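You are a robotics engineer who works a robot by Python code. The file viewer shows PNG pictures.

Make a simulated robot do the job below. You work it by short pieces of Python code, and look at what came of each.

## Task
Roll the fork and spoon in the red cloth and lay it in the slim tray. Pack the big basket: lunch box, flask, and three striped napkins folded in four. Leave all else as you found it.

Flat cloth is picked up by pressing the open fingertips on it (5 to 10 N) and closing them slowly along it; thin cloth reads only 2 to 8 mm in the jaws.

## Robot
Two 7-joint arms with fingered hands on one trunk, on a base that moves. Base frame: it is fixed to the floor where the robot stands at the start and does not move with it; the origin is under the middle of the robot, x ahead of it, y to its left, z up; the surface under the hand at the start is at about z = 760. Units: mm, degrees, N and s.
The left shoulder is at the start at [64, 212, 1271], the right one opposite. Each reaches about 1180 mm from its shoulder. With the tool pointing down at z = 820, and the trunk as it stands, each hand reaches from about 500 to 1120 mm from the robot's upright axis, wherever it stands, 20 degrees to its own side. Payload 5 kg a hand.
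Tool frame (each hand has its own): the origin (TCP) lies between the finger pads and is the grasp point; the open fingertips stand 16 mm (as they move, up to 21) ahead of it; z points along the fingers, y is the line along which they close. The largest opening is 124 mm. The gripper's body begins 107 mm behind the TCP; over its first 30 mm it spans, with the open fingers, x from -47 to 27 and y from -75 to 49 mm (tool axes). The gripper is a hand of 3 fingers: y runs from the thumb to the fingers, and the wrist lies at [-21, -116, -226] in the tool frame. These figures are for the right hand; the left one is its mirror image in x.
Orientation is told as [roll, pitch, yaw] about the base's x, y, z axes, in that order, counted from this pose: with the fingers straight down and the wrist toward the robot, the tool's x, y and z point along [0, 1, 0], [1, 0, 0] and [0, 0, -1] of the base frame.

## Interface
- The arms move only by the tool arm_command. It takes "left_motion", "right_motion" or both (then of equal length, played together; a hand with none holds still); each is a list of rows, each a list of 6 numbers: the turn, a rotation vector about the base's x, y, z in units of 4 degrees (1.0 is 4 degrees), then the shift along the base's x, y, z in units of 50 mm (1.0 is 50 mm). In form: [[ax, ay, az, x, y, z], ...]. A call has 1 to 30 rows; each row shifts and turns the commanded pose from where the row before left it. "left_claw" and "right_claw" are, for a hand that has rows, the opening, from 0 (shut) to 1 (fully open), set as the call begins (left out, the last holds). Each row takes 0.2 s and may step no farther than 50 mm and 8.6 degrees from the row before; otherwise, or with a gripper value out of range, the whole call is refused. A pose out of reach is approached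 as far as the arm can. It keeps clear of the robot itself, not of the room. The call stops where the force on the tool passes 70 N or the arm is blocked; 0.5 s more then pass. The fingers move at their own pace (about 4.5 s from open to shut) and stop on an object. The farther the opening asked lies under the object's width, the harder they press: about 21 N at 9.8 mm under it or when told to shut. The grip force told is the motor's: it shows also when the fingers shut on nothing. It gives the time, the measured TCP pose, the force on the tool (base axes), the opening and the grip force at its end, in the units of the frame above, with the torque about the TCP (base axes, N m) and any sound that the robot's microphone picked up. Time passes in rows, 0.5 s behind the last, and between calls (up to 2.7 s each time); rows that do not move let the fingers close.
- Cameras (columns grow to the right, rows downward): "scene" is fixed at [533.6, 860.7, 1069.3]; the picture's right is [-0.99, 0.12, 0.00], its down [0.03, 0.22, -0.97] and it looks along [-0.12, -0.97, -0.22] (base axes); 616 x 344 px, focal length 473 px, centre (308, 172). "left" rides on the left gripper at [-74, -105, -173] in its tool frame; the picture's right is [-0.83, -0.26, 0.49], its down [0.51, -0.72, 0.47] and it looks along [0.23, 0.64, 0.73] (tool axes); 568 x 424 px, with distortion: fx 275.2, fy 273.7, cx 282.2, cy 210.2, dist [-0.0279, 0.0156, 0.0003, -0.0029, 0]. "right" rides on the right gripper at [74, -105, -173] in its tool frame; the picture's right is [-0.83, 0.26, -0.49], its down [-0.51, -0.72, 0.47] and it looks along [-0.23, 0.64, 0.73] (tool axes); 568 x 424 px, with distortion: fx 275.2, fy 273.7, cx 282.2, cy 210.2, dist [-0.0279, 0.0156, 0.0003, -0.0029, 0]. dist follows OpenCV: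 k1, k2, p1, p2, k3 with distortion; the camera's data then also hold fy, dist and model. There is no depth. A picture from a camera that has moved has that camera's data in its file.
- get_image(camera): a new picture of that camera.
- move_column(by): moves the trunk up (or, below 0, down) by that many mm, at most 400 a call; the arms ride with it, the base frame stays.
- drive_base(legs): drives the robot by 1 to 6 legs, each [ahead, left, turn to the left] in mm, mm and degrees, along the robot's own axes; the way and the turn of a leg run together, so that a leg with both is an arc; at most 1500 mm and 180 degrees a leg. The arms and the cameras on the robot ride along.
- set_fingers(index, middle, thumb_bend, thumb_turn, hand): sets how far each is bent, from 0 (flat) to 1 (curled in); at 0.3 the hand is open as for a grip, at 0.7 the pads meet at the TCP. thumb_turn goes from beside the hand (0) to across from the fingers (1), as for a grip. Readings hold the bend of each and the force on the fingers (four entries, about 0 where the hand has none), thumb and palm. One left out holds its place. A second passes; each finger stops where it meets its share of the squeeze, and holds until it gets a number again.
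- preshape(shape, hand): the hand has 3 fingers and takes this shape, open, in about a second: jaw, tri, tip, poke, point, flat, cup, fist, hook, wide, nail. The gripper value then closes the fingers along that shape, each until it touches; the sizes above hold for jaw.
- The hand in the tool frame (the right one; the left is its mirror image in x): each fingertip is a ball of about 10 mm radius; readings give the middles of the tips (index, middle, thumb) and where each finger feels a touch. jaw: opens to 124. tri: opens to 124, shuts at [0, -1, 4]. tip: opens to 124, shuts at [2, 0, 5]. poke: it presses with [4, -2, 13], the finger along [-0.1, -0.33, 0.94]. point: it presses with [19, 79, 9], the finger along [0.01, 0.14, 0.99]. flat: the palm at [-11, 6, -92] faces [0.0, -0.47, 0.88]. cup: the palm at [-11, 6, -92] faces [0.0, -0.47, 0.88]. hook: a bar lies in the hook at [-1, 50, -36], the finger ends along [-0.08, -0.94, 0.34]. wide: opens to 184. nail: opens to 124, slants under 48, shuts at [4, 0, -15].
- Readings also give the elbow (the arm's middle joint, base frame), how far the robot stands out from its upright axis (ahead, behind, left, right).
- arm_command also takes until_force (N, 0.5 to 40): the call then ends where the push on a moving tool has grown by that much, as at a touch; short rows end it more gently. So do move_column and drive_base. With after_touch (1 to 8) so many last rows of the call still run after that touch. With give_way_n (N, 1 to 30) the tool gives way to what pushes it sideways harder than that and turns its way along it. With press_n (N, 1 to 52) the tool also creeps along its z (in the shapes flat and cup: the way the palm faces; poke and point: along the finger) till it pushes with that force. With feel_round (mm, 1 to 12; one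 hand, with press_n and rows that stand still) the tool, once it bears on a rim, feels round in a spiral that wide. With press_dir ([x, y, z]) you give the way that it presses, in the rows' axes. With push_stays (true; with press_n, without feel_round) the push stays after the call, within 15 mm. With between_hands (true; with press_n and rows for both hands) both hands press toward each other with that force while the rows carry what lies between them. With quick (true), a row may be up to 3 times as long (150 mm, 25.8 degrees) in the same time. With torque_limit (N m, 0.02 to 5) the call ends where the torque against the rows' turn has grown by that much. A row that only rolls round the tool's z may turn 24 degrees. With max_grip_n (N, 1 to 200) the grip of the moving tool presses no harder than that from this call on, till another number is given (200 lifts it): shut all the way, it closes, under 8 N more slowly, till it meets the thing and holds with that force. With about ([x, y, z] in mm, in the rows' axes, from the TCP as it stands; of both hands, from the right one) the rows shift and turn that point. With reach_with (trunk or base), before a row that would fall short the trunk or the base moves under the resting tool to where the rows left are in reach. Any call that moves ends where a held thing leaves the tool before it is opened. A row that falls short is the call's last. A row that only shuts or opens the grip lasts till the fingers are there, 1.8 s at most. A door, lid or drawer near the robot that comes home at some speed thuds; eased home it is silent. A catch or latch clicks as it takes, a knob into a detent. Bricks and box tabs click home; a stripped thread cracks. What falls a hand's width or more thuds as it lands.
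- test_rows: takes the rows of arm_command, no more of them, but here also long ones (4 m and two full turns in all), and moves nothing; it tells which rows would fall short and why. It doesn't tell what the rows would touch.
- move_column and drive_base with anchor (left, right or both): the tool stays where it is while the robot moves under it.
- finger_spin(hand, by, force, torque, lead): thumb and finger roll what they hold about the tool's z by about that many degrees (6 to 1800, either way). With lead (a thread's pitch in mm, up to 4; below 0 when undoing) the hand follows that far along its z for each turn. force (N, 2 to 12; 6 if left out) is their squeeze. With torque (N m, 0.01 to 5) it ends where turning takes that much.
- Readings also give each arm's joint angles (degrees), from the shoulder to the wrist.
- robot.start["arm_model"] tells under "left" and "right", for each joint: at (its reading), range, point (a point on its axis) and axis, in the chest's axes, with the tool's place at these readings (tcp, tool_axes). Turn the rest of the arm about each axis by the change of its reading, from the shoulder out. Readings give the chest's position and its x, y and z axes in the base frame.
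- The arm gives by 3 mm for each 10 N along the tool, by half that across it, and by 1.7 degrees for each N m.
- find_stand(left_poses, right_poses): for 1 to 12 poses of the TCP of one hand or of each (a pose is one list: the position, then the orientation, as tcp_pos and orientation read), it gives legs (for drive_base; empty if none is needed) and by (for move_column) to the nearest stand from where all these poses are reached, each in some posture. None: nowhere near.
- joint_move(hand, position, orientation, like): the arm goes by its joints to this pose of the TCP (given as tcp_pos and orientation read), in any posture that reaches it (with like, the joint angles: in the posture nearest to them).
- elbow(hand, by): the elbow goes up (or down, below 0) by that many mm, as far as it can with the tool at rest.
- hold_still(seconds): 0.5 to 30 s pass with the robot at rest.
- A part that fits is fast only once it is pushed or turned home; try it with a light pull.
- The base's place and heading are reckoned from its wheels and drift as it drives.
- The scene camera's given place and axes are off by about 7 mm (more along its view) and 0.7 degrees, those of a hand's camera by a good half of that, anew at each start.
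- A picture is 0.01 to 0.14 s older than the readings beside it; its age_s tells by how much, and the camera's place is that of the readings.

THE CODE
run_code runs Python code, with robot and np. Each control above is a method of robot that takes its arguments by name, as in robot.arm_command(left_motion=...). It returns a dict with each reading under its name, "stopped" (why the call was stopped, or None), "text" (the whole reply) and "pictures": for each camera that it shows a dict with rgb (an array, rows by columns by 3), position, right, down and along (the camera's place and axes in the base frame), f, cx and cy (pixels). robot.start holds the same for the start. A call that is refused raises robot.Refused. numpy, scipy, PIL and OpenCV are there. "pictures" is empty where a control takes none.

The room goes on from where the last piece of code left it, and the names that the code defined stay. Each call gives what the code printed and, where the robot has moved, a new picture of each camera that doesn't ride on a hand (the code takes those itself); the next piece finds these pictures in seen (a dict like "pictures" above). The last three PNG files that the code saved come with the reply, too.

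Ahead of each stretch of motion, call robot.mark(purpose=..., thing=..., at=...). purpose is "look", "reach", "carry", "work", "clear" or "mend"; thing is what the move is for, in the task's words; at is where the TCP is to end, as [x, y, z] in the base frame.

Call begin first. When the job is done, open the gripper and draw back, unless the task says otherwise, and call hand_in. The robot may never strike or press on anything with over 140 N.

Request:
begin()

```text
The code runs in /workdir/runs/start0.
clock: 0.0
left_tcp_pos: [556.0, 378.7, 907.9]
left_orientation: [0.0, -0.5, -0.2]
left_contact_force: [0.0, 0.0, 0.0]
left_ft_torque: [0.0, 0.0, 0.0]
left_width: 123.5
left_finger_force: 0.1
left_shape: jaw
left_bend: [0.3, 0.3, 0.3, 0.97]
left_finger forces: [0.1, 0.0, 0.0, 0.0, 0.1, 0.0]
left_fingertips: [[-8.6, 71.0, 3.9], [15.9, 71.0, 4.7], [0.4, -72.6, 1.5]]
left_joint angles: [22.7, 32.7, 13.3, 132.0, 33.7, -92.9, 12.5]
left_elbow: [88.0, 477.0, 872.0]
right_tcp_pos: [665.5, -200.6, 886.2]
right_orientation: [-0.2, 0.0, -0.2]
right_contact_force: [0.0, 0.0, 0.0]
right_ft_torque: [0.0, 0.0, 0.0]
right_width: 123.8
right_finger_force: 0.1
right_shape: jaw
right_bend: [0.3, 0.3, 0.3, 0.97]
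right_finger forces: [0.0, 0.1, 0.0, 0.1, 0.0, 0.0]
right_fingertips: [[8.5, 71.1, 3.8], [-16.2, 72.3, 5.3], [-0.2, -71.9, 2.5]]
right_joint angles: [39.6, 13.2, -7.4, 121.8, 9.2, -98.2, 13.3]
right_elbow: [222.1, -316.0, 830.0]
trunk travel left (down, up): [-463.0, 100.0]
robot x, y, heading: [-3.4, -1.7, 0.1]
stands out: [760.0, 260.0, 570.0, 390.0]
chest position: [45.7, -0.1, 1279.3]
chest axes: [[0.9112, 0.0, -0.412], [0.0, 1.0, 0.0], [0.412, 0.0, 0.9112]]
at 0 s; pictures: scene
```

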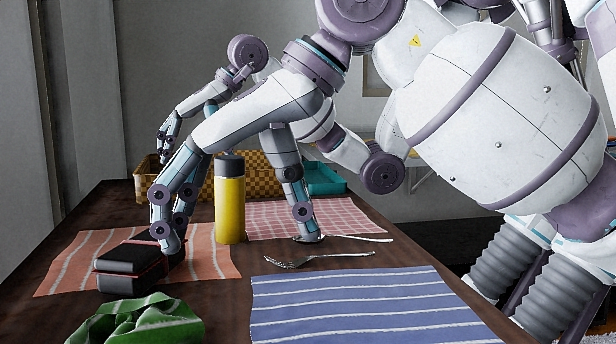

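```python
from PIL import Image
import cv2, json
def save(p, name, s=2):
    im = Image.fromarray(p['rgb'])
    im = im.resize((im.width*s, im.height*s), Image.LANCZOS)
    im.save(name)
P={}
for c in ['scene','left','right']:
    r = robot.get_image(camera=c)
    P[c]=r['pictures'][c]
    print(c, {k:v for k,v in P[c].items() if k!='rgb'})
    save(P[c], c+'.png', 2)
print(robot.start.keys())
print(robot.start['arm_model'])
print(robot.start['text'])
```

```text
scene {'position': array([ 533.6,  860.7, 1069.3]), 'right': array([-0.9922,  0.1247,  0.    ]), 'down': array([ 0.028 ,  0.2231, -0.9744]), 'along': array([-0.1215, -0.9668, -0.2248]), 'f': 472.6, 'cx': 308.0, 'cy': 172.0, 'age_s': 0.047}
left {'position': array([ 450.1,  305.5, 1081.2]), 'right': array([-0.2588, -0.8289, -0.4959]), 'down': array([-0.7155,  0.5094, -0.4782]), 'along': array([ 0.6489,  0.2311, -0.7249]), 'f': 275.2, 'cx': 282.2, 'cy': 210.2, 'fy': 273.7, 'dist': array([-0.0279,  0.0156,  0.0003, -0.0029,  0.    ]), 'model': 'radial', 'age_s': 0.044}
right {'position': array([ 560.3, -125.4, 1059. ]), 'right': array([ 0.2586, -0.8296,  0.4949]), 'down': array([-0.7229, -0.506 , -0.4705]), 'along': array([ 0.6408, -0.2361, -0.7305]), 'f': 275.2, 'cx': 282.2, 'cy': 210.2, 'fy': 273.7, 'dist': array([-0.0279,  0.0156,  0.0003, -0.0029,  0.    ]), 'model': 'radial', 'age_s': 0.033}
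dict_keys(['stopped', 'text', 'clock', 'left_tcp_pos', 'left_orientation', 'left_contact_force', 'left_ft_torque', 'left_width', 'left_finger_force', 'left_shape', 'left_bend', 'left_finger forces', 'left_fingertips', 'left_joint angles', 'left_elbow', 'right_tcp_pos', 'right_orientation', 'right_contact_force', 'right_ft_torque', 'right_width', 'right_finger_force', 'right_shape', 'right_bend', 'right_finger forces', 'right_fingertips', 'right_joint angles', 'right_elbow', 'trunk travel left (down, up)', 'robot x, y, heading', 'stands out', 'chest position', 'chest axes', 'pictures', 'arm_model'])
{'left': {'at': [22.74, 32.74, 13.26, 131.96, 33.7, -92.94, 12.47], 'range': [[-66.0, 170.0], [-23.0, 147.0], [-147.0, 147.0], [2.0, 144.0], [-164.0, 164.0], [-115.0, 115.0], [-172.0, 172.0]], 'point': [[20.0, 127.9, 0.0], [20.0, 211.7, 0.0], [66.7, 289.3, -111.3], [206.0, 477.4, -353.5], [293.7, 465.6, -237.6], [418.2, 400.1, 27.7], [466.7, 400.0, 1.7]], 'axis': [[0.0, -1.0, 0.0], [0.9223, 0.0, 0.3865], [-0.3251, -0.5408, 0.7758], [0.415, -0.8187, -0.3968], [-0.4145, 0.2182, -0.8835], [-0.1042, -0.9758, -0.1921], [-0.8816, 0.0012, 0.4719]], 'slides': [False, False, False, False, False, False, False], 'tcp': [617.9, 378.6, -128.3], 'tool_axes': [[0.0024, 1.0, 0.0018], [0.9075, -0.0029, 0.4201], [0.4201, 0.0007, -0.9075]]}, 'right': {'at': [39.63, 13.2, -7.43, 121.8, 9.18, -98.24, 13.28], 'range': [[-66.0, 170.0], [-23.0, 147.0], [-147.0, 147.0], [2.0, 144.0], [-164.0, 164.0], [-115.0, 115.0], [-172.0, 172.0]], 'point': [[20.0, -128.0, 0.0], [20.0, -211.7, 0.0], [109.1, -244.5, -107.6], [345.2, -316.5, -336.8], [426.7, -289.0, -219.1], [528.1, -220.7, 55.2], [576.4, -221.0, 28.8]], 'axis': [[0.0, -1.0, 0.0], [-0.7701, 0.0, -0.6379], [0.621, -0.2284, -0.7498], [-0.0449, -0.9654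, 0.2569], [0.3378, 0.2273, 0.9134], [0.1057, -0.9734, 0.2032], [0.8772, -0.0049, -0.4801]], 'slides': [False, False, False, False, False, False, False], 'tcp': [726.6, -200.6, -102.7], 'tool_axes': [[0.0048, 1.0, -0.0016], [0.9113, -0.0037, 0.4117], [0.4117, -0.0034, -0.9113]]}}
clock: 0.0
left_tcp_pos: [556.0, 378.7, 907.9]
left_orientation: [0.0, -0.5, -0.2]
left_contact_force: [0.0, 0.0, 0.0]
left_ft_torque: [0.0, 0.0, 0.0]
left_width: 123.5
left_finger_force: 0.1
left_shape: jaw
left_bend: [0.3, 0.3, 0.3, 0.97]
left_finger forces: [0.1, 0.0, 0.0, 0.0, 0.1, 0.0]
left_fingertips: [[-8.6, 71.0, 3.9], [15.9, 71.0, 4.7], [0.4, -72.6, 1.5]]
left_joint angles: [22.7, 32.7, 13.3, 132.0, 33.7, -92.9, 12.5]
left_elbow: [88.0, 477.0, 872.0]
right_tcp_pos: [665.5, -200.6, 886.2]
right_orientation: [-0.2, 0.0, -0.2]
right_contact_force: [0.0, 0.0, 0.0]
right_ft_torque: [0.0, 0.0, 0.0]
right_width: 123.8
right_finger_force: 0.1
right_shape: jaw
right_bend: [0.3, 0.3, 0.3, 0.97]
right_finger forces: [0.0, 0.1, 0.0, 0.1, 0.0, 0.0]
right_fingertips: [[8.5, 71.1, 3.8], [-16.2, 72.3, 5.3], [-0.2, -71.9, 2.5]]
right_joint angles: [39.6, 13.2, -7.4, 121.8, 9.2, -98.2, 13.3]
right_elbow: [222.1, -316.0, 830.0]
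trunk travel left (down, up): [-463.0, 100.0]
robot x, y, heading: [-3.4, -1.7, 0.1]
stands out: [760.0, 260.0, 570.0, 390.0]
chest position: [45.7, -0.1, 1279.3]
chest axes: [[0.9112, 0.0, -0.412], [0.0, 1.0, 0.0], [0.412, 0.0, 0.9112]]
at 0 s; pictures: scene.png, left.png, right.png
```

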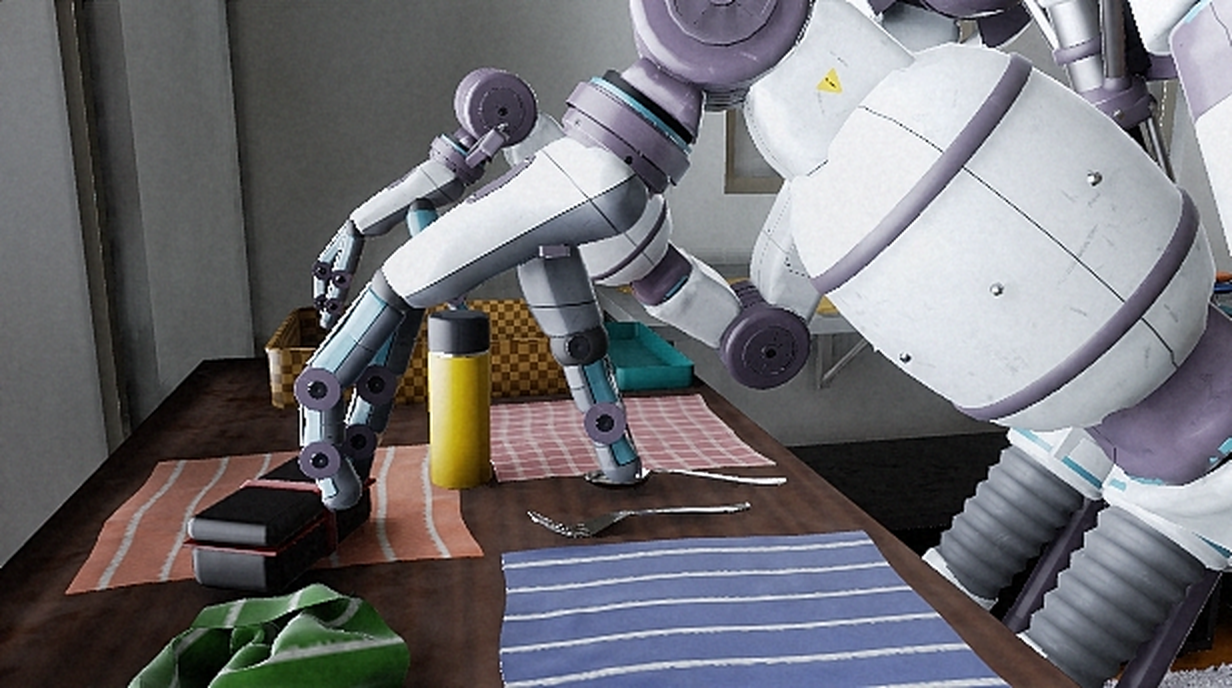

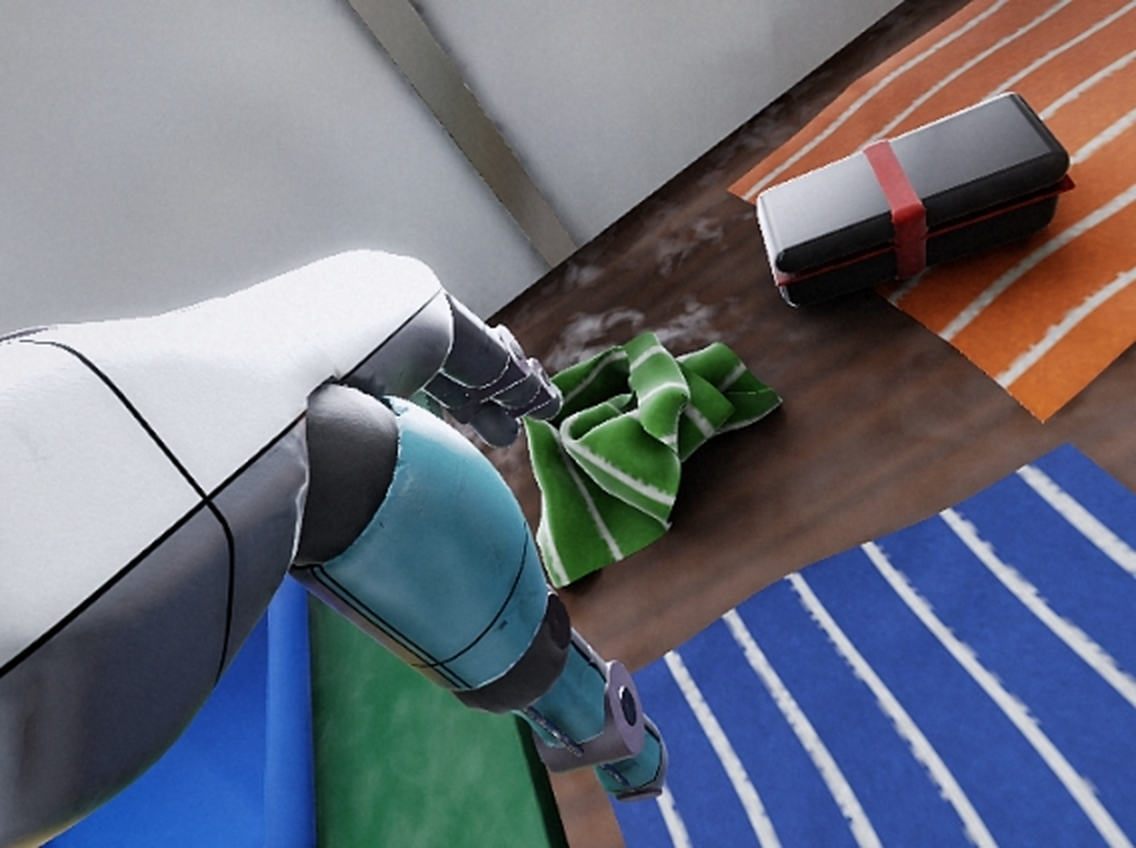

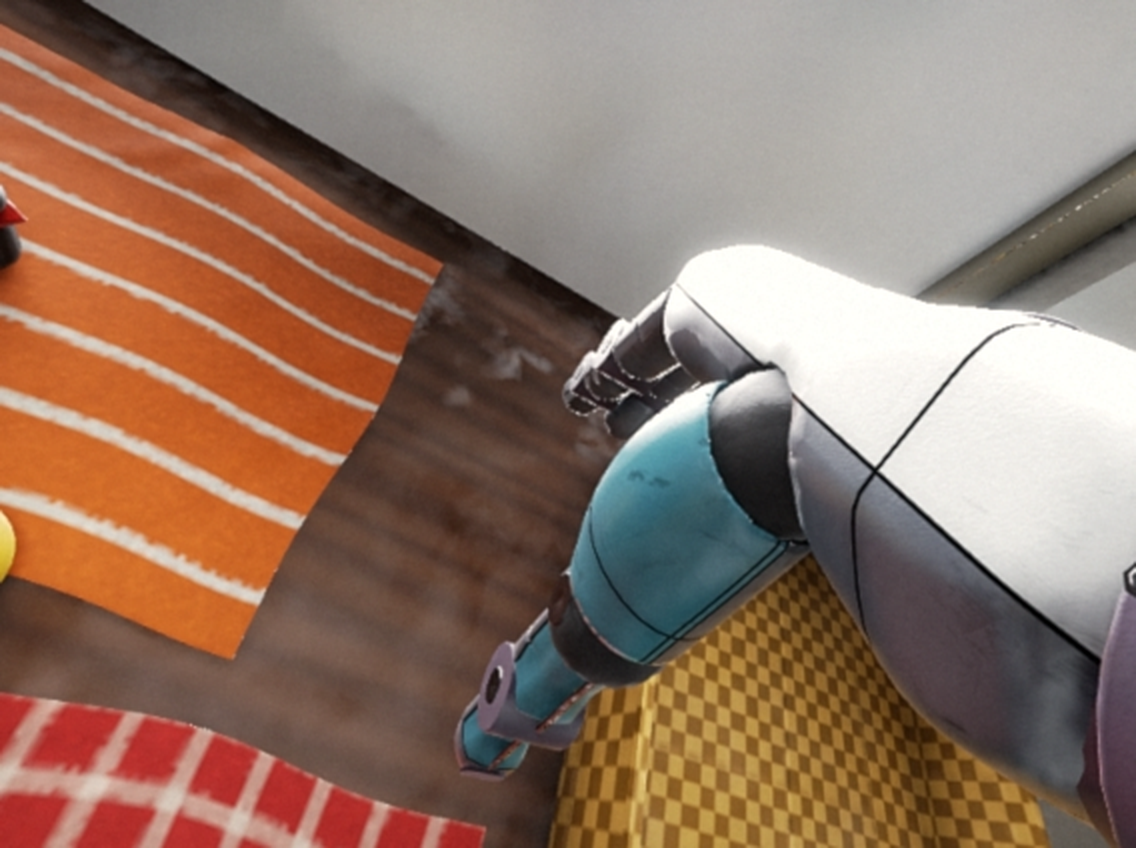

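```python
from scipy.spatial.transform import Rotation as Rot
from PIL import ImageDraw
ZT=760.
def proj(p, X):
    X=np.asarray(X,float)
    d=X-np.array(p['position'])
    x=d@np.array(p['right']); y=d@np.array(p['down']); z=d@np.array(p['along'])
    zz=np.where(z>1,z,np.nan)
    x=x/zz; y=y/zz
    if 'dist' in p:
        k1,k2,p1,p2,k3=p['dist']
        r2=x*x+y*y
        f=1+k1*r2+k2*r2*r2+k3*r2**3
        xd=x*f+2*p1*x*y+p2*(r2+2*x*x); yd=y*f+p1*(r2+2*y*y)+2*p2*x*y
        x,y=xd,yd
    return np.stack([p['cx']+p['f']*x, p['cy']+p.get('fy',p['f'])*y],-1)
def ray(p,u,v):
    K=np.array([[p['f'],0,p['cx']],[0,p.get('fy',p['f']),p['cy']],[0,0,1.]])
    if 'dist' in p:
        x,y=cv2.undistortPoints(np.array([[[u,v]]],float),K,np.array(p['dist'],float))[0,0]
    else:
        x,y=(u-p['cx'])/p['f'],(v-p['cy'])/p['f']
    d=np.array(p['right'])*x+np.array(p['down'])*y+np.array(p['along'])
    return np.array(p['position'],float), d/np.linalg.norm(d)
def hit(p,u,v,z=None,s=1):
    if z is None: z=ZT
    o,d=ray(p,u/s,v/s)
    return o+d*(z-o[2])/d[2]
def tri(*obs):
    A=np.zeros((3,3));b=np.zeros(3);rs=[]
    for p,u,v in obs:
        o,d=ray(p,u,v); M=np.eye(3)-np.outer(d,d);A+=M;b+=M@o;rs.append((o,M))
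    X=np.linalg.solve(A,b)
    return X,[float(np.linalg.norm(M@(X-o))) for o,M in rs]
def ortho(p,xr=(250,1000),yr=(-750,750),z=None,sc=1.0,grid=50,name=None):
    # picture: up = +x, left = +y
    if z is None: z=ZT
    xs=np.arange(xr[1],xr[0],-1/sc); ys=np.arange(yr[1],yr[0],-1/sc)
    Y,X=np.meshgrid(ys,xs)
    uv=proj(p,np.stack([X,Y,np.full_like(X,z)],-1))
    uv=np.nan_to_num(uv,nan=-100).astype(np.float32)
    im=cv2.remap(p['rgb'],uv[...,0]-0.0,uv[...,1]-0.0,cv2.INTER_CUBIC,borderValue=(0,0,0))
    if name:
        I=Image.fromarray(im).convert('RGB'); D=ImageDraw.Draw(I,'RGBA')
        for x in range(int(np.ceil(xr[0]/grid)*grid),xr[1]+1,grid):
            r=(xr[1]-x)*sc; D.line([(0,r),(I.width,r)],fill=(255,255,255,70 if x%100 else 120)); D.text((2,r-11),str(x),fill=(255,255,0,255))
        for y in range(int(np.ceil(yr[0]/grid)*grid),yr[1]+1,grid):
            c=(yr[1]-y)*sc; D.line([(c,0),(c,I.height)],fill=(255,255,255,70 if y%100 else 120)); D.text((c+2,2),str(y),fill=(255,255,0,255))
        I.save(name)
    return im
for c in P: ortho(P[c],xr=(200,1000),yr=(-800,700),name='o_'+c+'.png')
P0=dict(P)
```

```text
at 0 s; pictures: o_scene.png, o_left.png, o_right.png
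```

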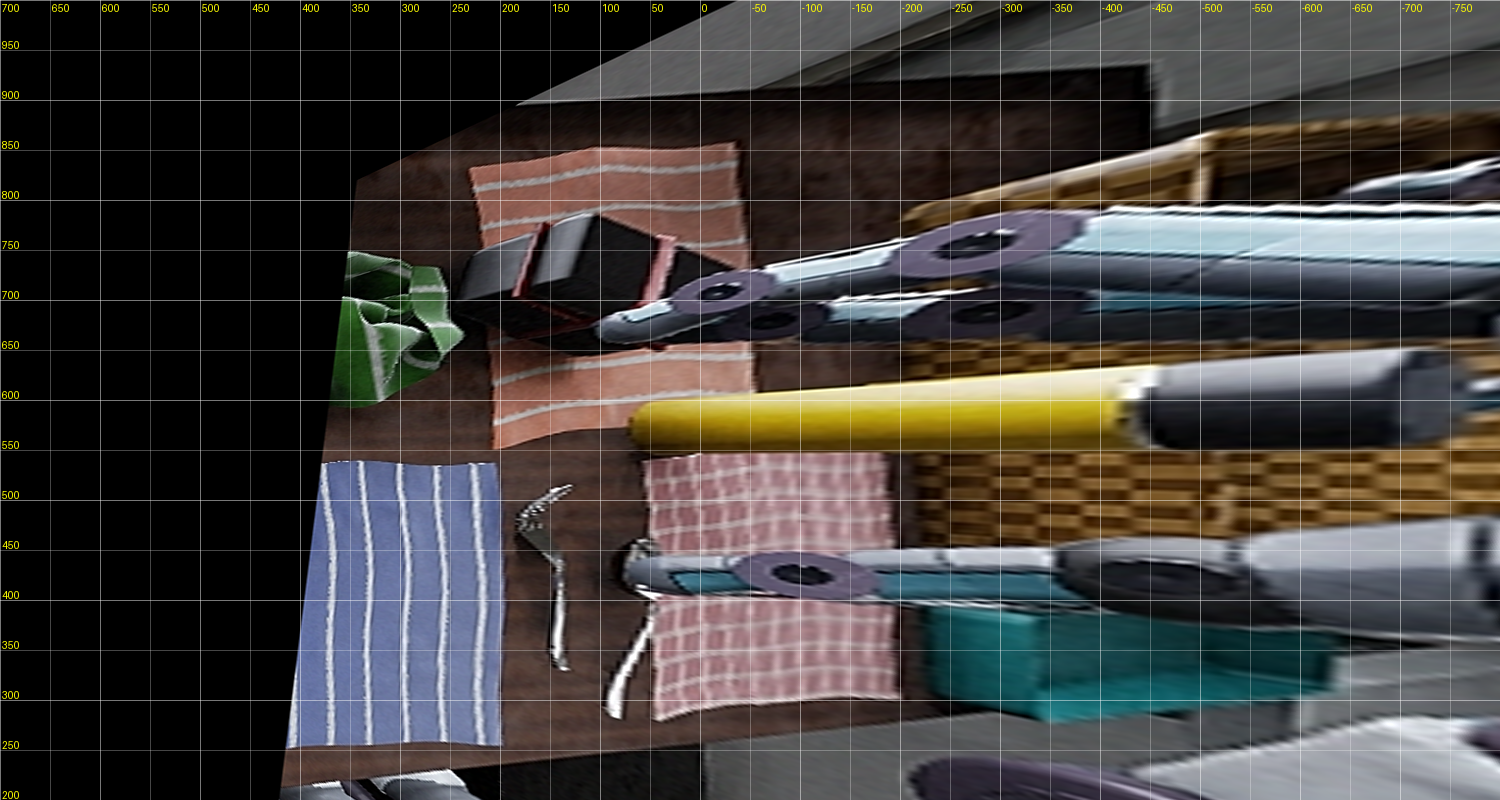

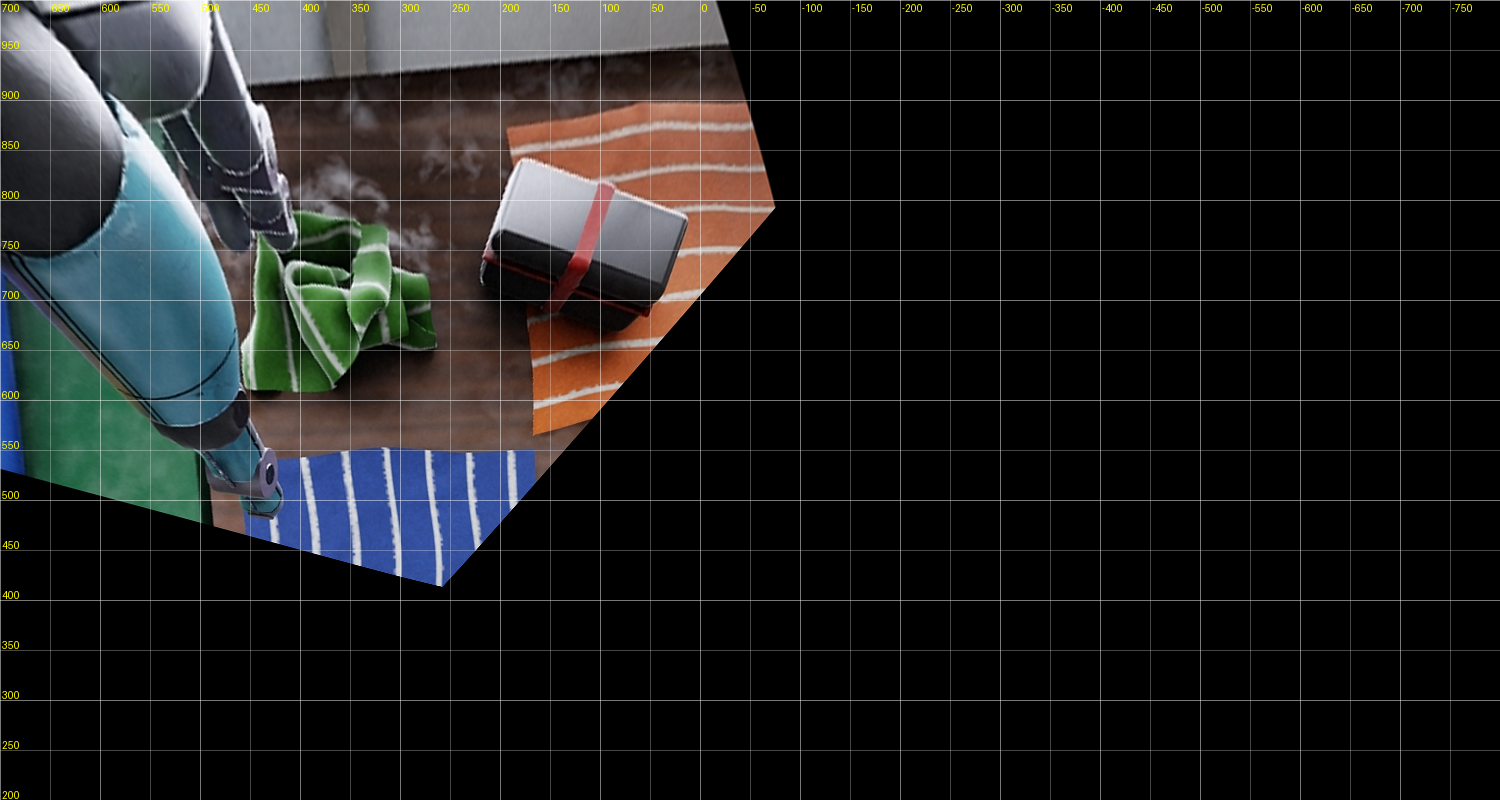

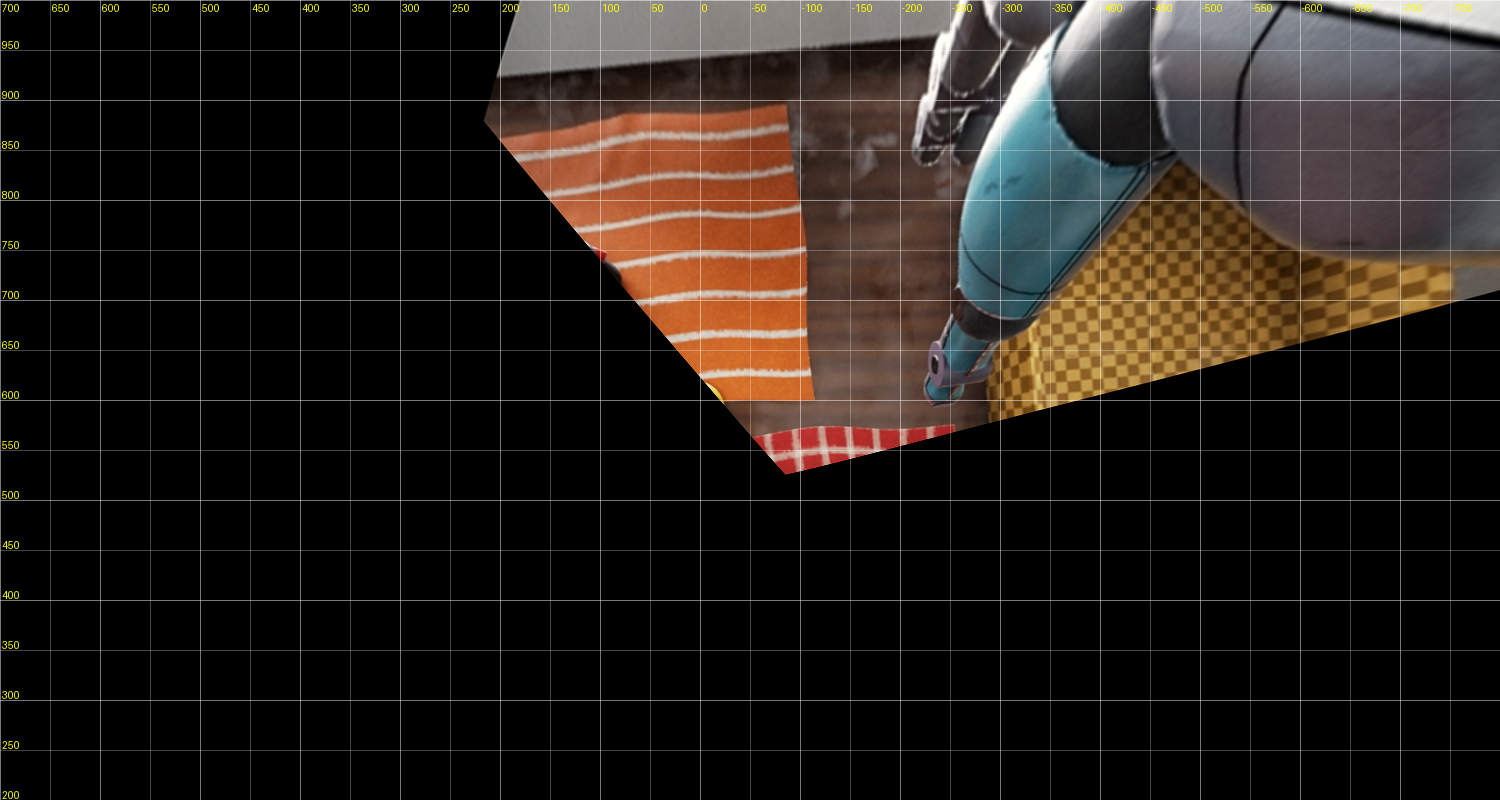

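```python
def crop(p,box,name,s=5,grid=None,gain=1.0):
    a=p['rgb'].astype(float)
    if gain!=1.0: a=255*(a/255)**(1/gain)
    im=Image.fromarray(a.clip(0,255).astype(np.uint8)).crop(box)
    im=im.resize((im.width*s,im.height*s),Image.BICUBIC)
    if grid:
        D=ImageDraw.Draw(im,'RGBA')
        for u in range(int(np.ceil(box[0]/grid)*grid),box[2],grid):
            c=(u-box[0]+.5)*s; D.line([(c,0),(c,im.height)],fill=(255,255,255,50)); D.text((c+2,2),str(u),fill=(255,255,0,255))
        for v in range(int(np.ceil(box[1]/grid)*grid),box[3],grid):
            c=(v-box[1]+.5)*s; D.line([(0,c),(im.width,c)],fill=(255,255,255,50)); D.text((2,c+2),str(v),fill=(255,255,0,255))
    im.save(name)
crop(P['scene'],(110,130,410,290),'a.png',5,20,1.3)
crop(P['scene'],(0,200,300,344),'b.png',5,20,1.3)
crop(P['scene'],(230,190,530,344),'c.png',5,20,1.3)
S,L,R=P['scene'],P['left'],P['right']
print(tri((S,33,296.5),(L,364,96)))
print(tri((S,242,277.5),(L,521.5,211)))
print(tri((S,79,230.5),(R,222,132.5)))
print(tri((S,251,276),(L,535,222)))
```

```text
(array([853.53580889, 197.5160312 , 754.38854714]), [12.499399765842295, 12.49939976584214])
(array([560.13225512, 163.47757551, 744.04958966]), [10.149989555042815, 10.149989555042858])
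(array([886.04227628, -87.3501396 , 751.25060946]), [12.723890140004757, 12.723890140004897])
(array([545.10858991, 162.58910025, 744.4504432 ]), [8.991106488041964, 8.99110648804166])
at 0 s; pictures: a.png, b.png, c.png
```

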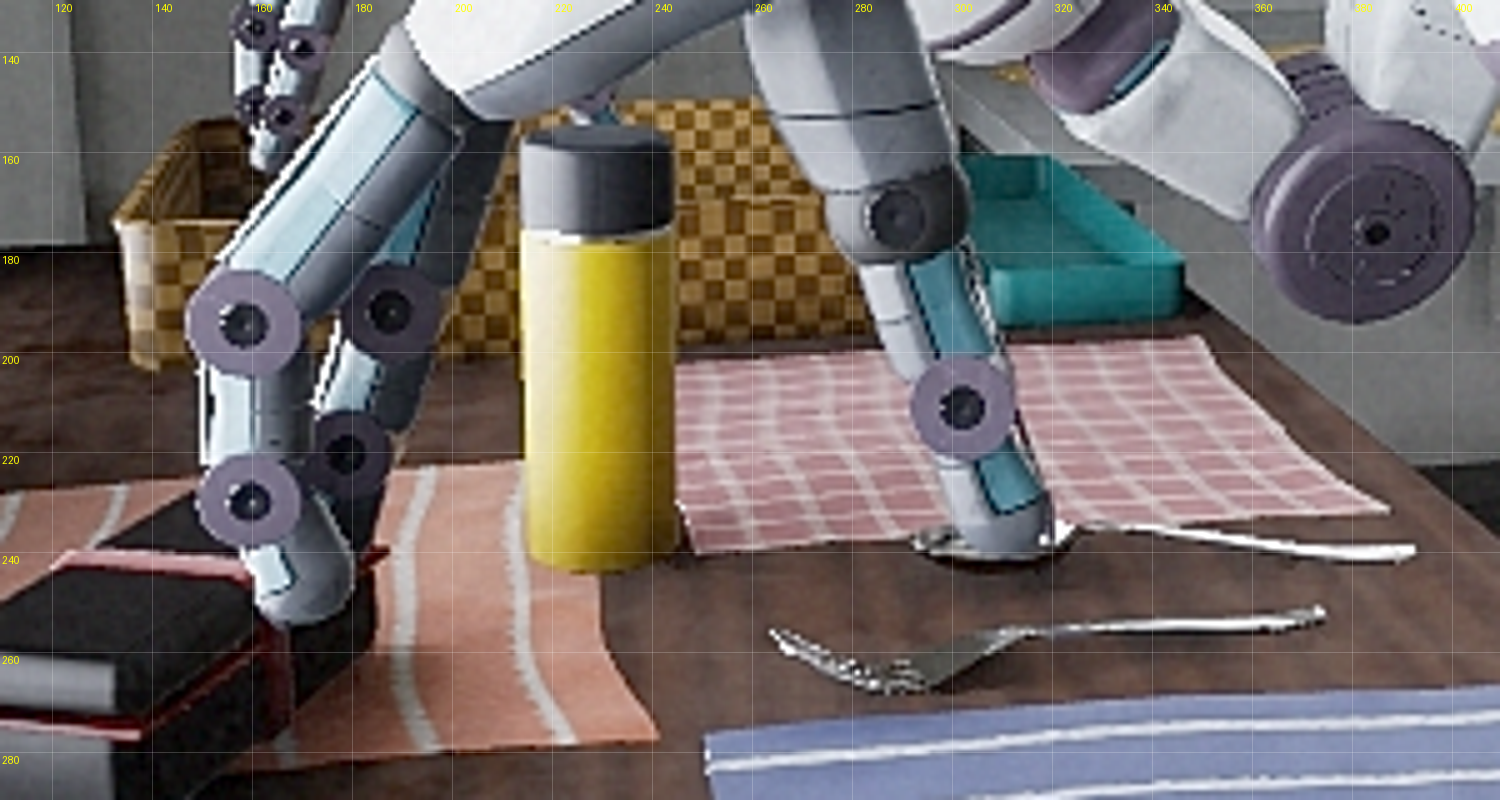

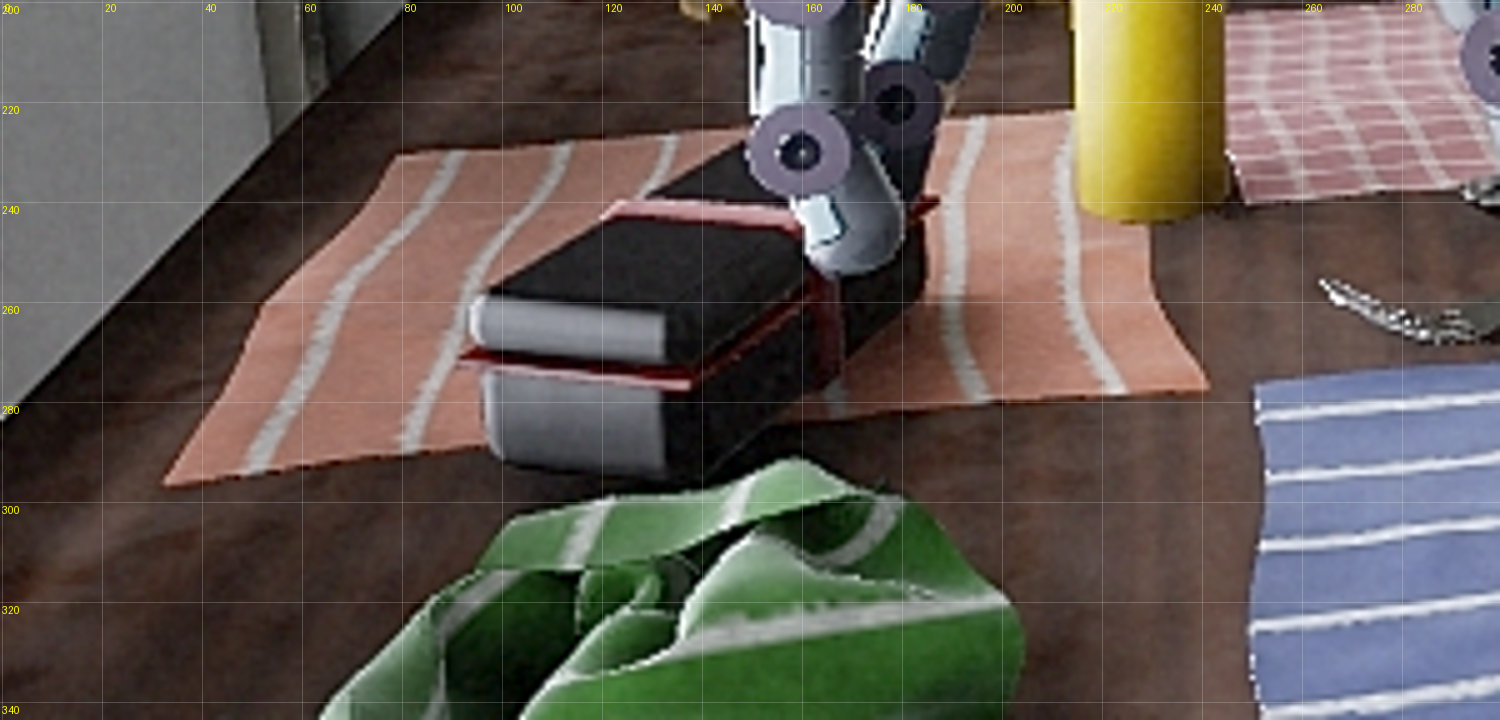

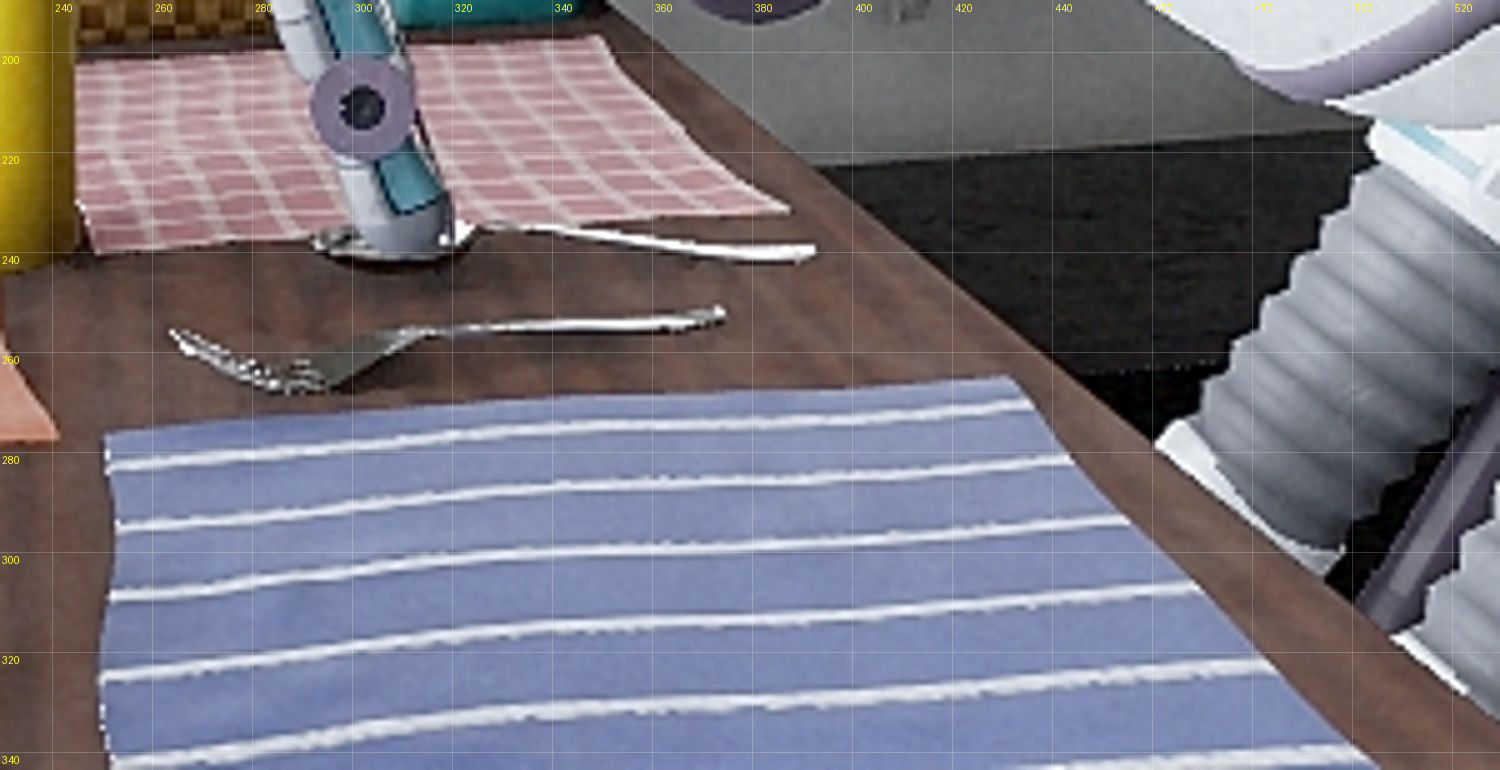

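```python
from scipy.optimize import least_squares
R0=np.array([[0,1,0],[1,0,0],[0,0,-1.]]).T
def Rtool(o): return Rot.from_euler('xyz',o,degrees=True).as_matrix()@R0
def tips(r,h):
    return np.array(r[h+'_tcp_pos'])+np.array(r[h+'_fingertips'])@Rtool(r[h+'_orientation']).T
st=robot.start
tl,tr=tips(st,'left'),tips(st,'right')
print(tl,tr); print(proj(S,tl),proj(S,tr)); print(proj(L,tl)*2,proj(R,tr)*2)
def adj(p,d):
    q=dict(p); M=Rot.from_rotvec(np.radians(d[3:6])).as_matrix()
    q['position']=np.array(p['position'])+d[:3]
    for k in ['right','down','along']: q[k]=M@np.array(p[k])
    return q
pairs=[((32.3,296.3),'L',(364,96)),((241,276.7),'L',(521.5,211)),((78.5,230.3),'R',(222,132.5)),((250.2,276.3),'L',(535,222))]
def res(x):
    s=adj(S,x[:6]); l=adj(L,x[6:12]); r=adj(R,x[12:18]); z=x[18]
    o=[]
    for a,c,b in pairs:
        X=hit(l if c=='L' else r,*b,z=z); o+=list((proj(s,X)-a)/1.0)
    o+=list((proj(s,tl[1])-(170,244))/3); o+=list((proj(s,tl[2])-(310,231))/3); o+=list((proj(s,tr[0])-(162.3,159))/1.5)
    o+=list(x[:3]/7)+list(x[3:6]/.7)+list(x[6:9]/5)+list(x[9:12]/.45)+list(x[12:15]/5)+list(x[15:18]/.45)+[(z-760)/8]
    return np.array(o)
f=least_squares(res,np.r_[np.zeros(18),760.]); print(f.x.round(2),f.fun.round(1))
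dS=f.x[:6]; S2=adj(S,dS)
ortho(S2,xr=(200,1000),yr=(-800,700),z=f.x[18],name='o_scene.png')
```

```text
[[627.00087768 369.85210678 904.61973252]
 [627.09337982 394.35193315 903.81976298]
 [483.41769266 379.35336351 905.76651064]] [[ 736.62919089 -192.36155328  882.37035261]
 [ 737.74294674 -217.07067705  880.95658084]
 [ 593.59970945 -200.5577463   883.70071336]]
[[162.61663332 222.61315302]
 [158.38210494 231.30428408]
 [298.48427185 219.00981176]] [[156.12117693 150.49860518]
 [157.70440855 149.15657981]
 [222.49153989 147.82815716]]
[[539.70363538 400.53199806]
 [498.69230819 427.54987777]
 [620.29871716 740.17030163]] [[593.70229996 398.15739772]
 [634.4322867  424.27817506]
 [512.20030135 734.1400617 ]]
[ 7.1700e+00 -6.5000e-01  7.9400e+00 -6.1000e-01 -1.3000e-01  3.0000e-01
  2.2300e+00  3.5000e-01 -4.4500e+00  8.0000e-02  2.1000e-01 -0.0000e+00
 -8.2000e-01 -5.4000e-01 -9.8000e-01 -3.0000e-02  8.0000e-02 -2.0000e-02
  7.6122e+02] [-0.3 -0.1 -0.1 -0.  -0.1  0.1  0.5 -0.3 -0.3 -0.1 -0.6 -0.   0.3  0.2
  1.  -0.1  1.1 -0.9 -0.2  0.4  0.4  0.1 -0.9  0.2  0.5 -0.  -0.2 -0.1
 -0.2 -0.1  0.2 -0.   0.2]
at 0 s; pictures: o_scene.png
```

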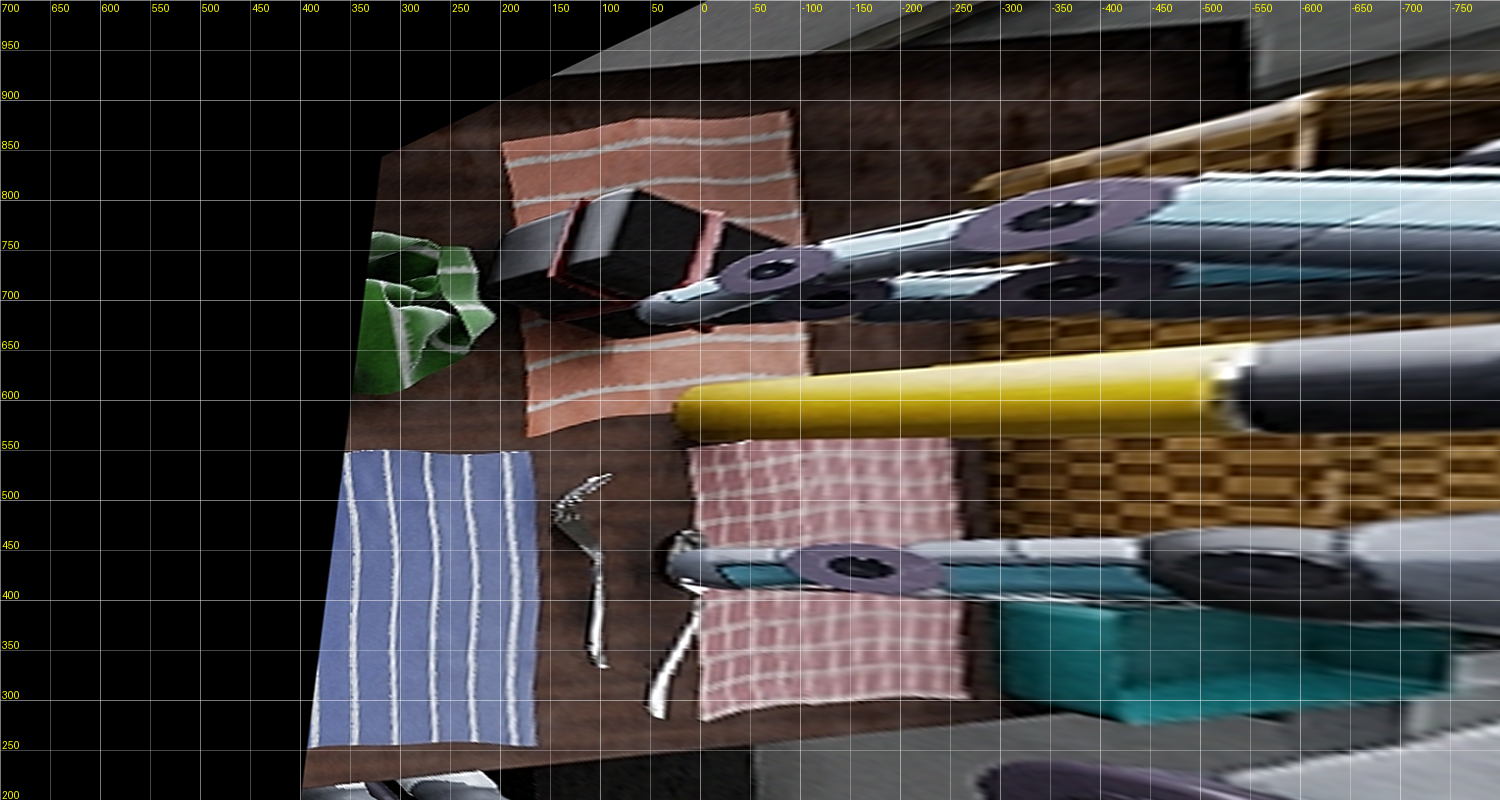

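```python
from scipy.spatial.transform import Slerp
from scipy.interpolate import PchipInterpolator
last=robot.start
def keep(r):
    global last
    last=r; return r
def pose(h,r=None):
    r=r or last
    return np.array(r[h+'_tcp_pos'],float), Rot.from_euler('xyz',r[h+'_orientation'],degrees=True)
def ori(yaw=0,pitch=0,roll=0): return Rot.from_euler('xyz',[roll,pitch,yaw],degrees=True)
def show(r,hs=('left','right')):
    print('t',r.get('clock'),'stopped:',r.get('stopped'),'base',r.get('robot x, y, heading'))
    for h in hs:
        print(' ',h,r[h+'_tcp_pos'],r[h+'_orientation'],'F',r[h+'_contact_force'],'w',r[h+'_width'],'grip',r[h+'_finger_force'],'ff',r[h+'_finger forces'],'\n     q',r[h+'_joint angles'],'elb',r[h+'_elbow'])
def dense(h,wps,start=None):
    p0,r0=start or pose(h)
    ps=[p0];rs=[r0]
    for w in wps:
        if isinstance(w,tuple) and len(w)==2: p,r=w
        else: p,r=w,None
        ps.append(np.array(p,float)); rs.append(r if r is not None else rs[-1])
    return np.array(ps),rs
def plan(L=None,R=None,step=35,astep=7.0,n=None,smooth=True,tail=0,startL=None,startR=None):
    # waypoints -> rows; both lists must have the same number of waypoints
    H={}
    if L is not None: H['left']=dense('left',L,startL)
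    if R is not None: H['right']=dense('right',R,startR)
    m=len(next(iter(H.values()))[0])-1
    steps=np.broadcast_to(step,(m,))
    seg=np.full(m,1e-3)
    for ps,rs in H.values():
        for i in range(m):
            seg[i]=max(seg[i],np.linalg.norm(ps[i+1]-ps[i])/steps[i],np.degrees((rs[i+1]*rs[i].inv()).magnitude())/astep)
    T=np.r_[0,np.cumsum(seg)]
    N=n or max(1,int(np.ceil(T[-1]-1e-6)))
    while True:
        t=np.linspace(0,T[-1],N+1); t[-1]=T[-1]; out={}; ok=True
        for h,(ps,rs) in H.items():
            X=PchipInterpolator(T,ps,axis=0)(t) if (smooth and m>1) else np.stack([np.interp(t,T,ps[:,k]) for k in range(3)],1)
            Q=Slerp(T,Rot.concatenate(rs))(t)
            rows=[list(np.degrees((Q[i+1]*Q[i].inv()).as_rotvec())/4)+list((X[i+1]-X[i])/50) for i in range(N)]
            a=np.array(rows)
            if np.linalg.norm(a[:,:3],axis=1).max()>8.5/4 or np.linalg.norm(a[:,3:],axis=1).max()>0.99: ok=False
            out[h+'_motion']=[[float(v) for v in r] for r in rows]+[[0.]*6]*tail
        if ok: return out
        N+=1
def go(L=None,R=None,step=35,astep=7.0,n=None,smooth=True,tail=0,quiet=False,**kw):
    m=plan(L,R,step,astep,n,smooth,tail)
    N=len(next(iter(m.values())))
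    k=int(np.ceil(N/30)); sz=int(np.ceil(N/k))
    for i in range(0,N,sz):
        r=keep(robot.arm_command(**{a:b[i:i+sz] for a,b in m.items()},**kw))
        if r['stopped']: break
    if not quiet: show(r,[a[:-7] for a in m])
    return r
def test(L=None,R=None,**kw):
    m=plan(L,R,step=49,astep=8.4,**kw)
    N=len(next(iter(m.values())))
    if N>30:
        k=int(np.ceil(N/30)); m2={}
        for a,b in m.items():
            b=np.array(b); o=[]
            for i in range(0,N,k):
                q=Rot.identity()
                for row in b[i:i+k]: q=Rot.from_rotvec(np.radians(row[:3]*4))*q
                o.append([float(v) for v in list(np.degrees(q.as_rotvec())/4)+list(b[i:i+k,3:].sum(0))])
            m2[a]=o
        m=m2
    r=robot.test_rows(**m); print(N,'rows:',r['text']); return r
def pics(*cs,s=2):
    for c in cs:
        P[c]=robot.get_image(camera=c)['pictures'][c]
        if c=='scene': P[c]=adj(P[c],dS)
        if s: save(P[c],c+'.png',s)
r=robot.find_stand(left_poses=[[425,120,773,0,0,-90],[395,28,773,0,0,-90],[370,-110,775,0,0,5],[245,-20,790,0,0,5],[520,-30,775,0,0,5]],
                   right_poses=[[265,-245,790,0,0,5],[540,-240,775,0,0,5],[365,-440,790,0,0,5]])
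print(r['text'])
```

```text
legs: []
by: 100.0
at 0 s; pictures: scene
```

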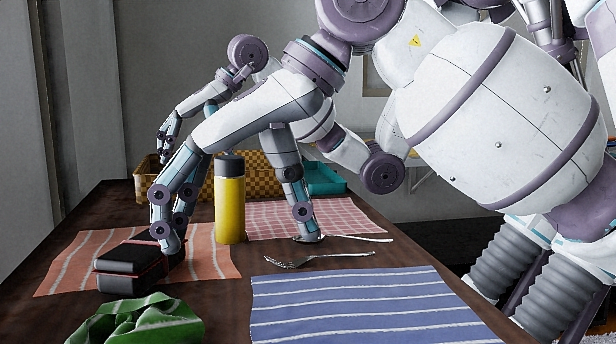

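```python
AM=robot.start['arm_model']
def fk(h,q,chest=None):
    m=AM[h]; Rm=np.eye(3); t=np.zeros(3); pts=[]
    for i in range(7):
        a=np.array(m['axis'][i]); a=a/np.linalg.norm(a); p=np.array(m['point'][i])
        pts.append(Rm@p+t)
        Ri=Rot.from_rotvec(a*np.radians(q[i]-m['at'][i])).as_matrix()
        t=Rm@(p-Ri@p)+t; Rm=Rm@Ri
    tcp=Rm@np.array(m['tcp'])+t; A=Rm@np.array(m['tool_axes']).T
    cp,cA=chest or (np.array(last['chest position']),np.array(last['chest axes']).T)
    return cp+cA@tcp, cA@A, np.array(pts)@cA.T+cp
def chest_at(x,y,hd):
    bx,by,bh=last['robot x, y, heading']
    M=Rot.from_euler('z',hd-bh,degrees=True).as_matrix()
    return M@(np.array(last['chest position'])-[bx,by,0])+[x,y,0], M@np.array(last['chest axes']).T
def ik(h,p,r,chest=None,q0=None,w=0.03):
    rg=np.array(AM[h]['range']); q0=np.array(q0 if q0 is not None else last[h+'_joint angles'],float)
    Rt=r.as_matrix()@R0; mid=rg.mean(1); half=(rg[:,1]-rg[:,0])/2
    def f(q):
        t,A,_=fk(h,q,chest)
        return np.r_[t-p,np.degrees(Rot.from_matrix(A@Rt.T).as_rotvec())*3,(q-q0)*w*0.2,2*((q-mid)/half)**5]
    s=least_squares(f,np.clip(q0,rg[:,0]+1,rg[:,1]-1),bounds=(rg[:,0],rg[:,1]))
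    return s.x.round(0),round(float(np.linalg.norm(s.fun[:6])),1),fk(h,s.x,chest)[2][3].round(0)
for b in [(-230,-90,5),(-310,-90,5)]:
    ch=chest_at(*b); print(b)
    for h,p,o in [('left',[425,120,773],ori(-90)),('left',[395,28,773],ori(-100)),('left',[370,-110,775],ori(5)),('left',[245,-20,790],ori(5)),('left',[520,-30,775],ori(5)),('left',[400,-30,860],ori(5,30)),
              ('right',[395,28,773],ori(80)),('right',[425,120,773],ori(95)),('right',[265,-245,790],ori(5)),('right',[540,-240,775],ori(5)),('right',[365,-440,790],ori(5)),('right',[365,-440,790],ori(5,-30))]:
        print(h,p,o.as_euler('xyz',degrees=True).round(),*ik(h,np.array(p),o,ch))
```

```text
(-230, -90, 5)
left [425, 120, 773] [  0.   0. -90.] [ 60.  38. -42.  92.  83. -79. -63.] 0.0 [ 46. 423. 968.]
left [395, 28, 773] [   0.    0. -100.] [ 63.  34. -50.  95.  82. -79. -62.] 0.0 [ 75. 393. 964.]
left [370, -110, 775] [0. 0. 5.] [ 35.   3. -39. 114. -13. -92.  37.] 0.0 [-62. 145. 807.]
left [245, -20, 790] [0. 0. 5.] [ 16.   4. -28. 134. -17. -91.  23.] 0.0 [-224.  144.  793.]
left [520, -30, 775] [0. 0. 5.] [ 52.  12. -38.  98.   3. -83.  39.] 0.0 [ 57. 223. 866.]
left [400, -30, 860] [ 0. 30.  5.] [ 96.  32. -86. 103.  67. -86.  72.] 0.0 [ 204.  383. 1140.]
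right [395, 28, 773] [ 0.  0. 80.] [ 55.  21. -45. 101.  54. -74. -26.] 0.0 [ 123. -422.  894.]
right [425, 120, 773] [ 0.  0. 95.] [ 65.  12. -52.  85.  62. -74. -41.] 0.0 [ 187. -338.  927.]
right [265, -245, 790] [0. 0. 5.] [ 14.  34. -17. 139.   9. -84.  36.] 0.0 [-160. -555.  869.]
right [540, -240, 775] [0. 0. 5.] [ 44.  24. -20. 102.  16. -78.  23.] 0.0 [  50. -464.  867.]
right [365, -440, 790] [0. 0. 5.] [ 13.  39.   7. 123.  32. -73.  16.] 0.0 [-157. -600.  902.]
right [365, -440, 790] [  0. -30.   5.] [ -1.  23.  17. 125.  28. -36.   0.] 0.0 [-283. -503.  862.]
(-310, -90, 5)
left [425, 120, 773] [  0.   0. -90.] [ 68.  31. -44.  77.  83. -81. -69.] 0.0 [ 28. 382. 984.]
left [395, 28, 773] [   0.    0. -100.] [ 70.  28. -51.  81.  84. -81. -69.] 0.0 [ 49. 353. 982.]
left [370, -110, 775] [0. 0. 5.] [ 47.   7. -43. 104.  -4. -89.  43.] 0.0 [-53. 180. 842.]
left [245, -20, 790] [0. 0. 5.] [ 26.   6. -28. 126. -11. -92.  27.] 0.0 [-215.  166.  795.]
left [520, -30, 775] [0. 0. 5.] [ 61.  10. -40.  84.   7. -77.  39.] 0.0 [ 37. 211. 904.]
left [400, -30, 860] [ 0. 30.  5.] [ 96.  27. -83.  90.  67. -85.  63.] 0.0 [ 144.  346. 1134.]
right [395, 28, 773] [ 0.  0. 80.] [ 60.  17. -42.  89.  57. -74. -34.] 0.0 [  79. -387.  912.]
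right [425, 120, 773] [ 0.  0. 95.] [ 71.   8. -50.  71.  66. -74. -50.] 0.0 [ 140. -302.  960.]
right [265, -245, 790] [0. 0. 5.] [ 26.  38. -23. 130.  14. -82.  39.] 0.0 [-153. -571.  886.]
right [540, -240, 775] [0. 0. 5.] [ 52.  20. -18.  89.  16. -74.  17.] 0.0 [  27. -422.  883.]
right [365, -440, 790] [0. 0. 5.] [ 25.  39.   0. 113.  33. -73.  14.] 0.0 [-159. -592.  901.]
right [365, -440, 790] [  0. -30.   5.] [ 10.  24.  13. 117.  27. -38.   1.] 0.0 [-280. -504.  843.]
at 0 s; pictures: none, as the robot has not moved
```

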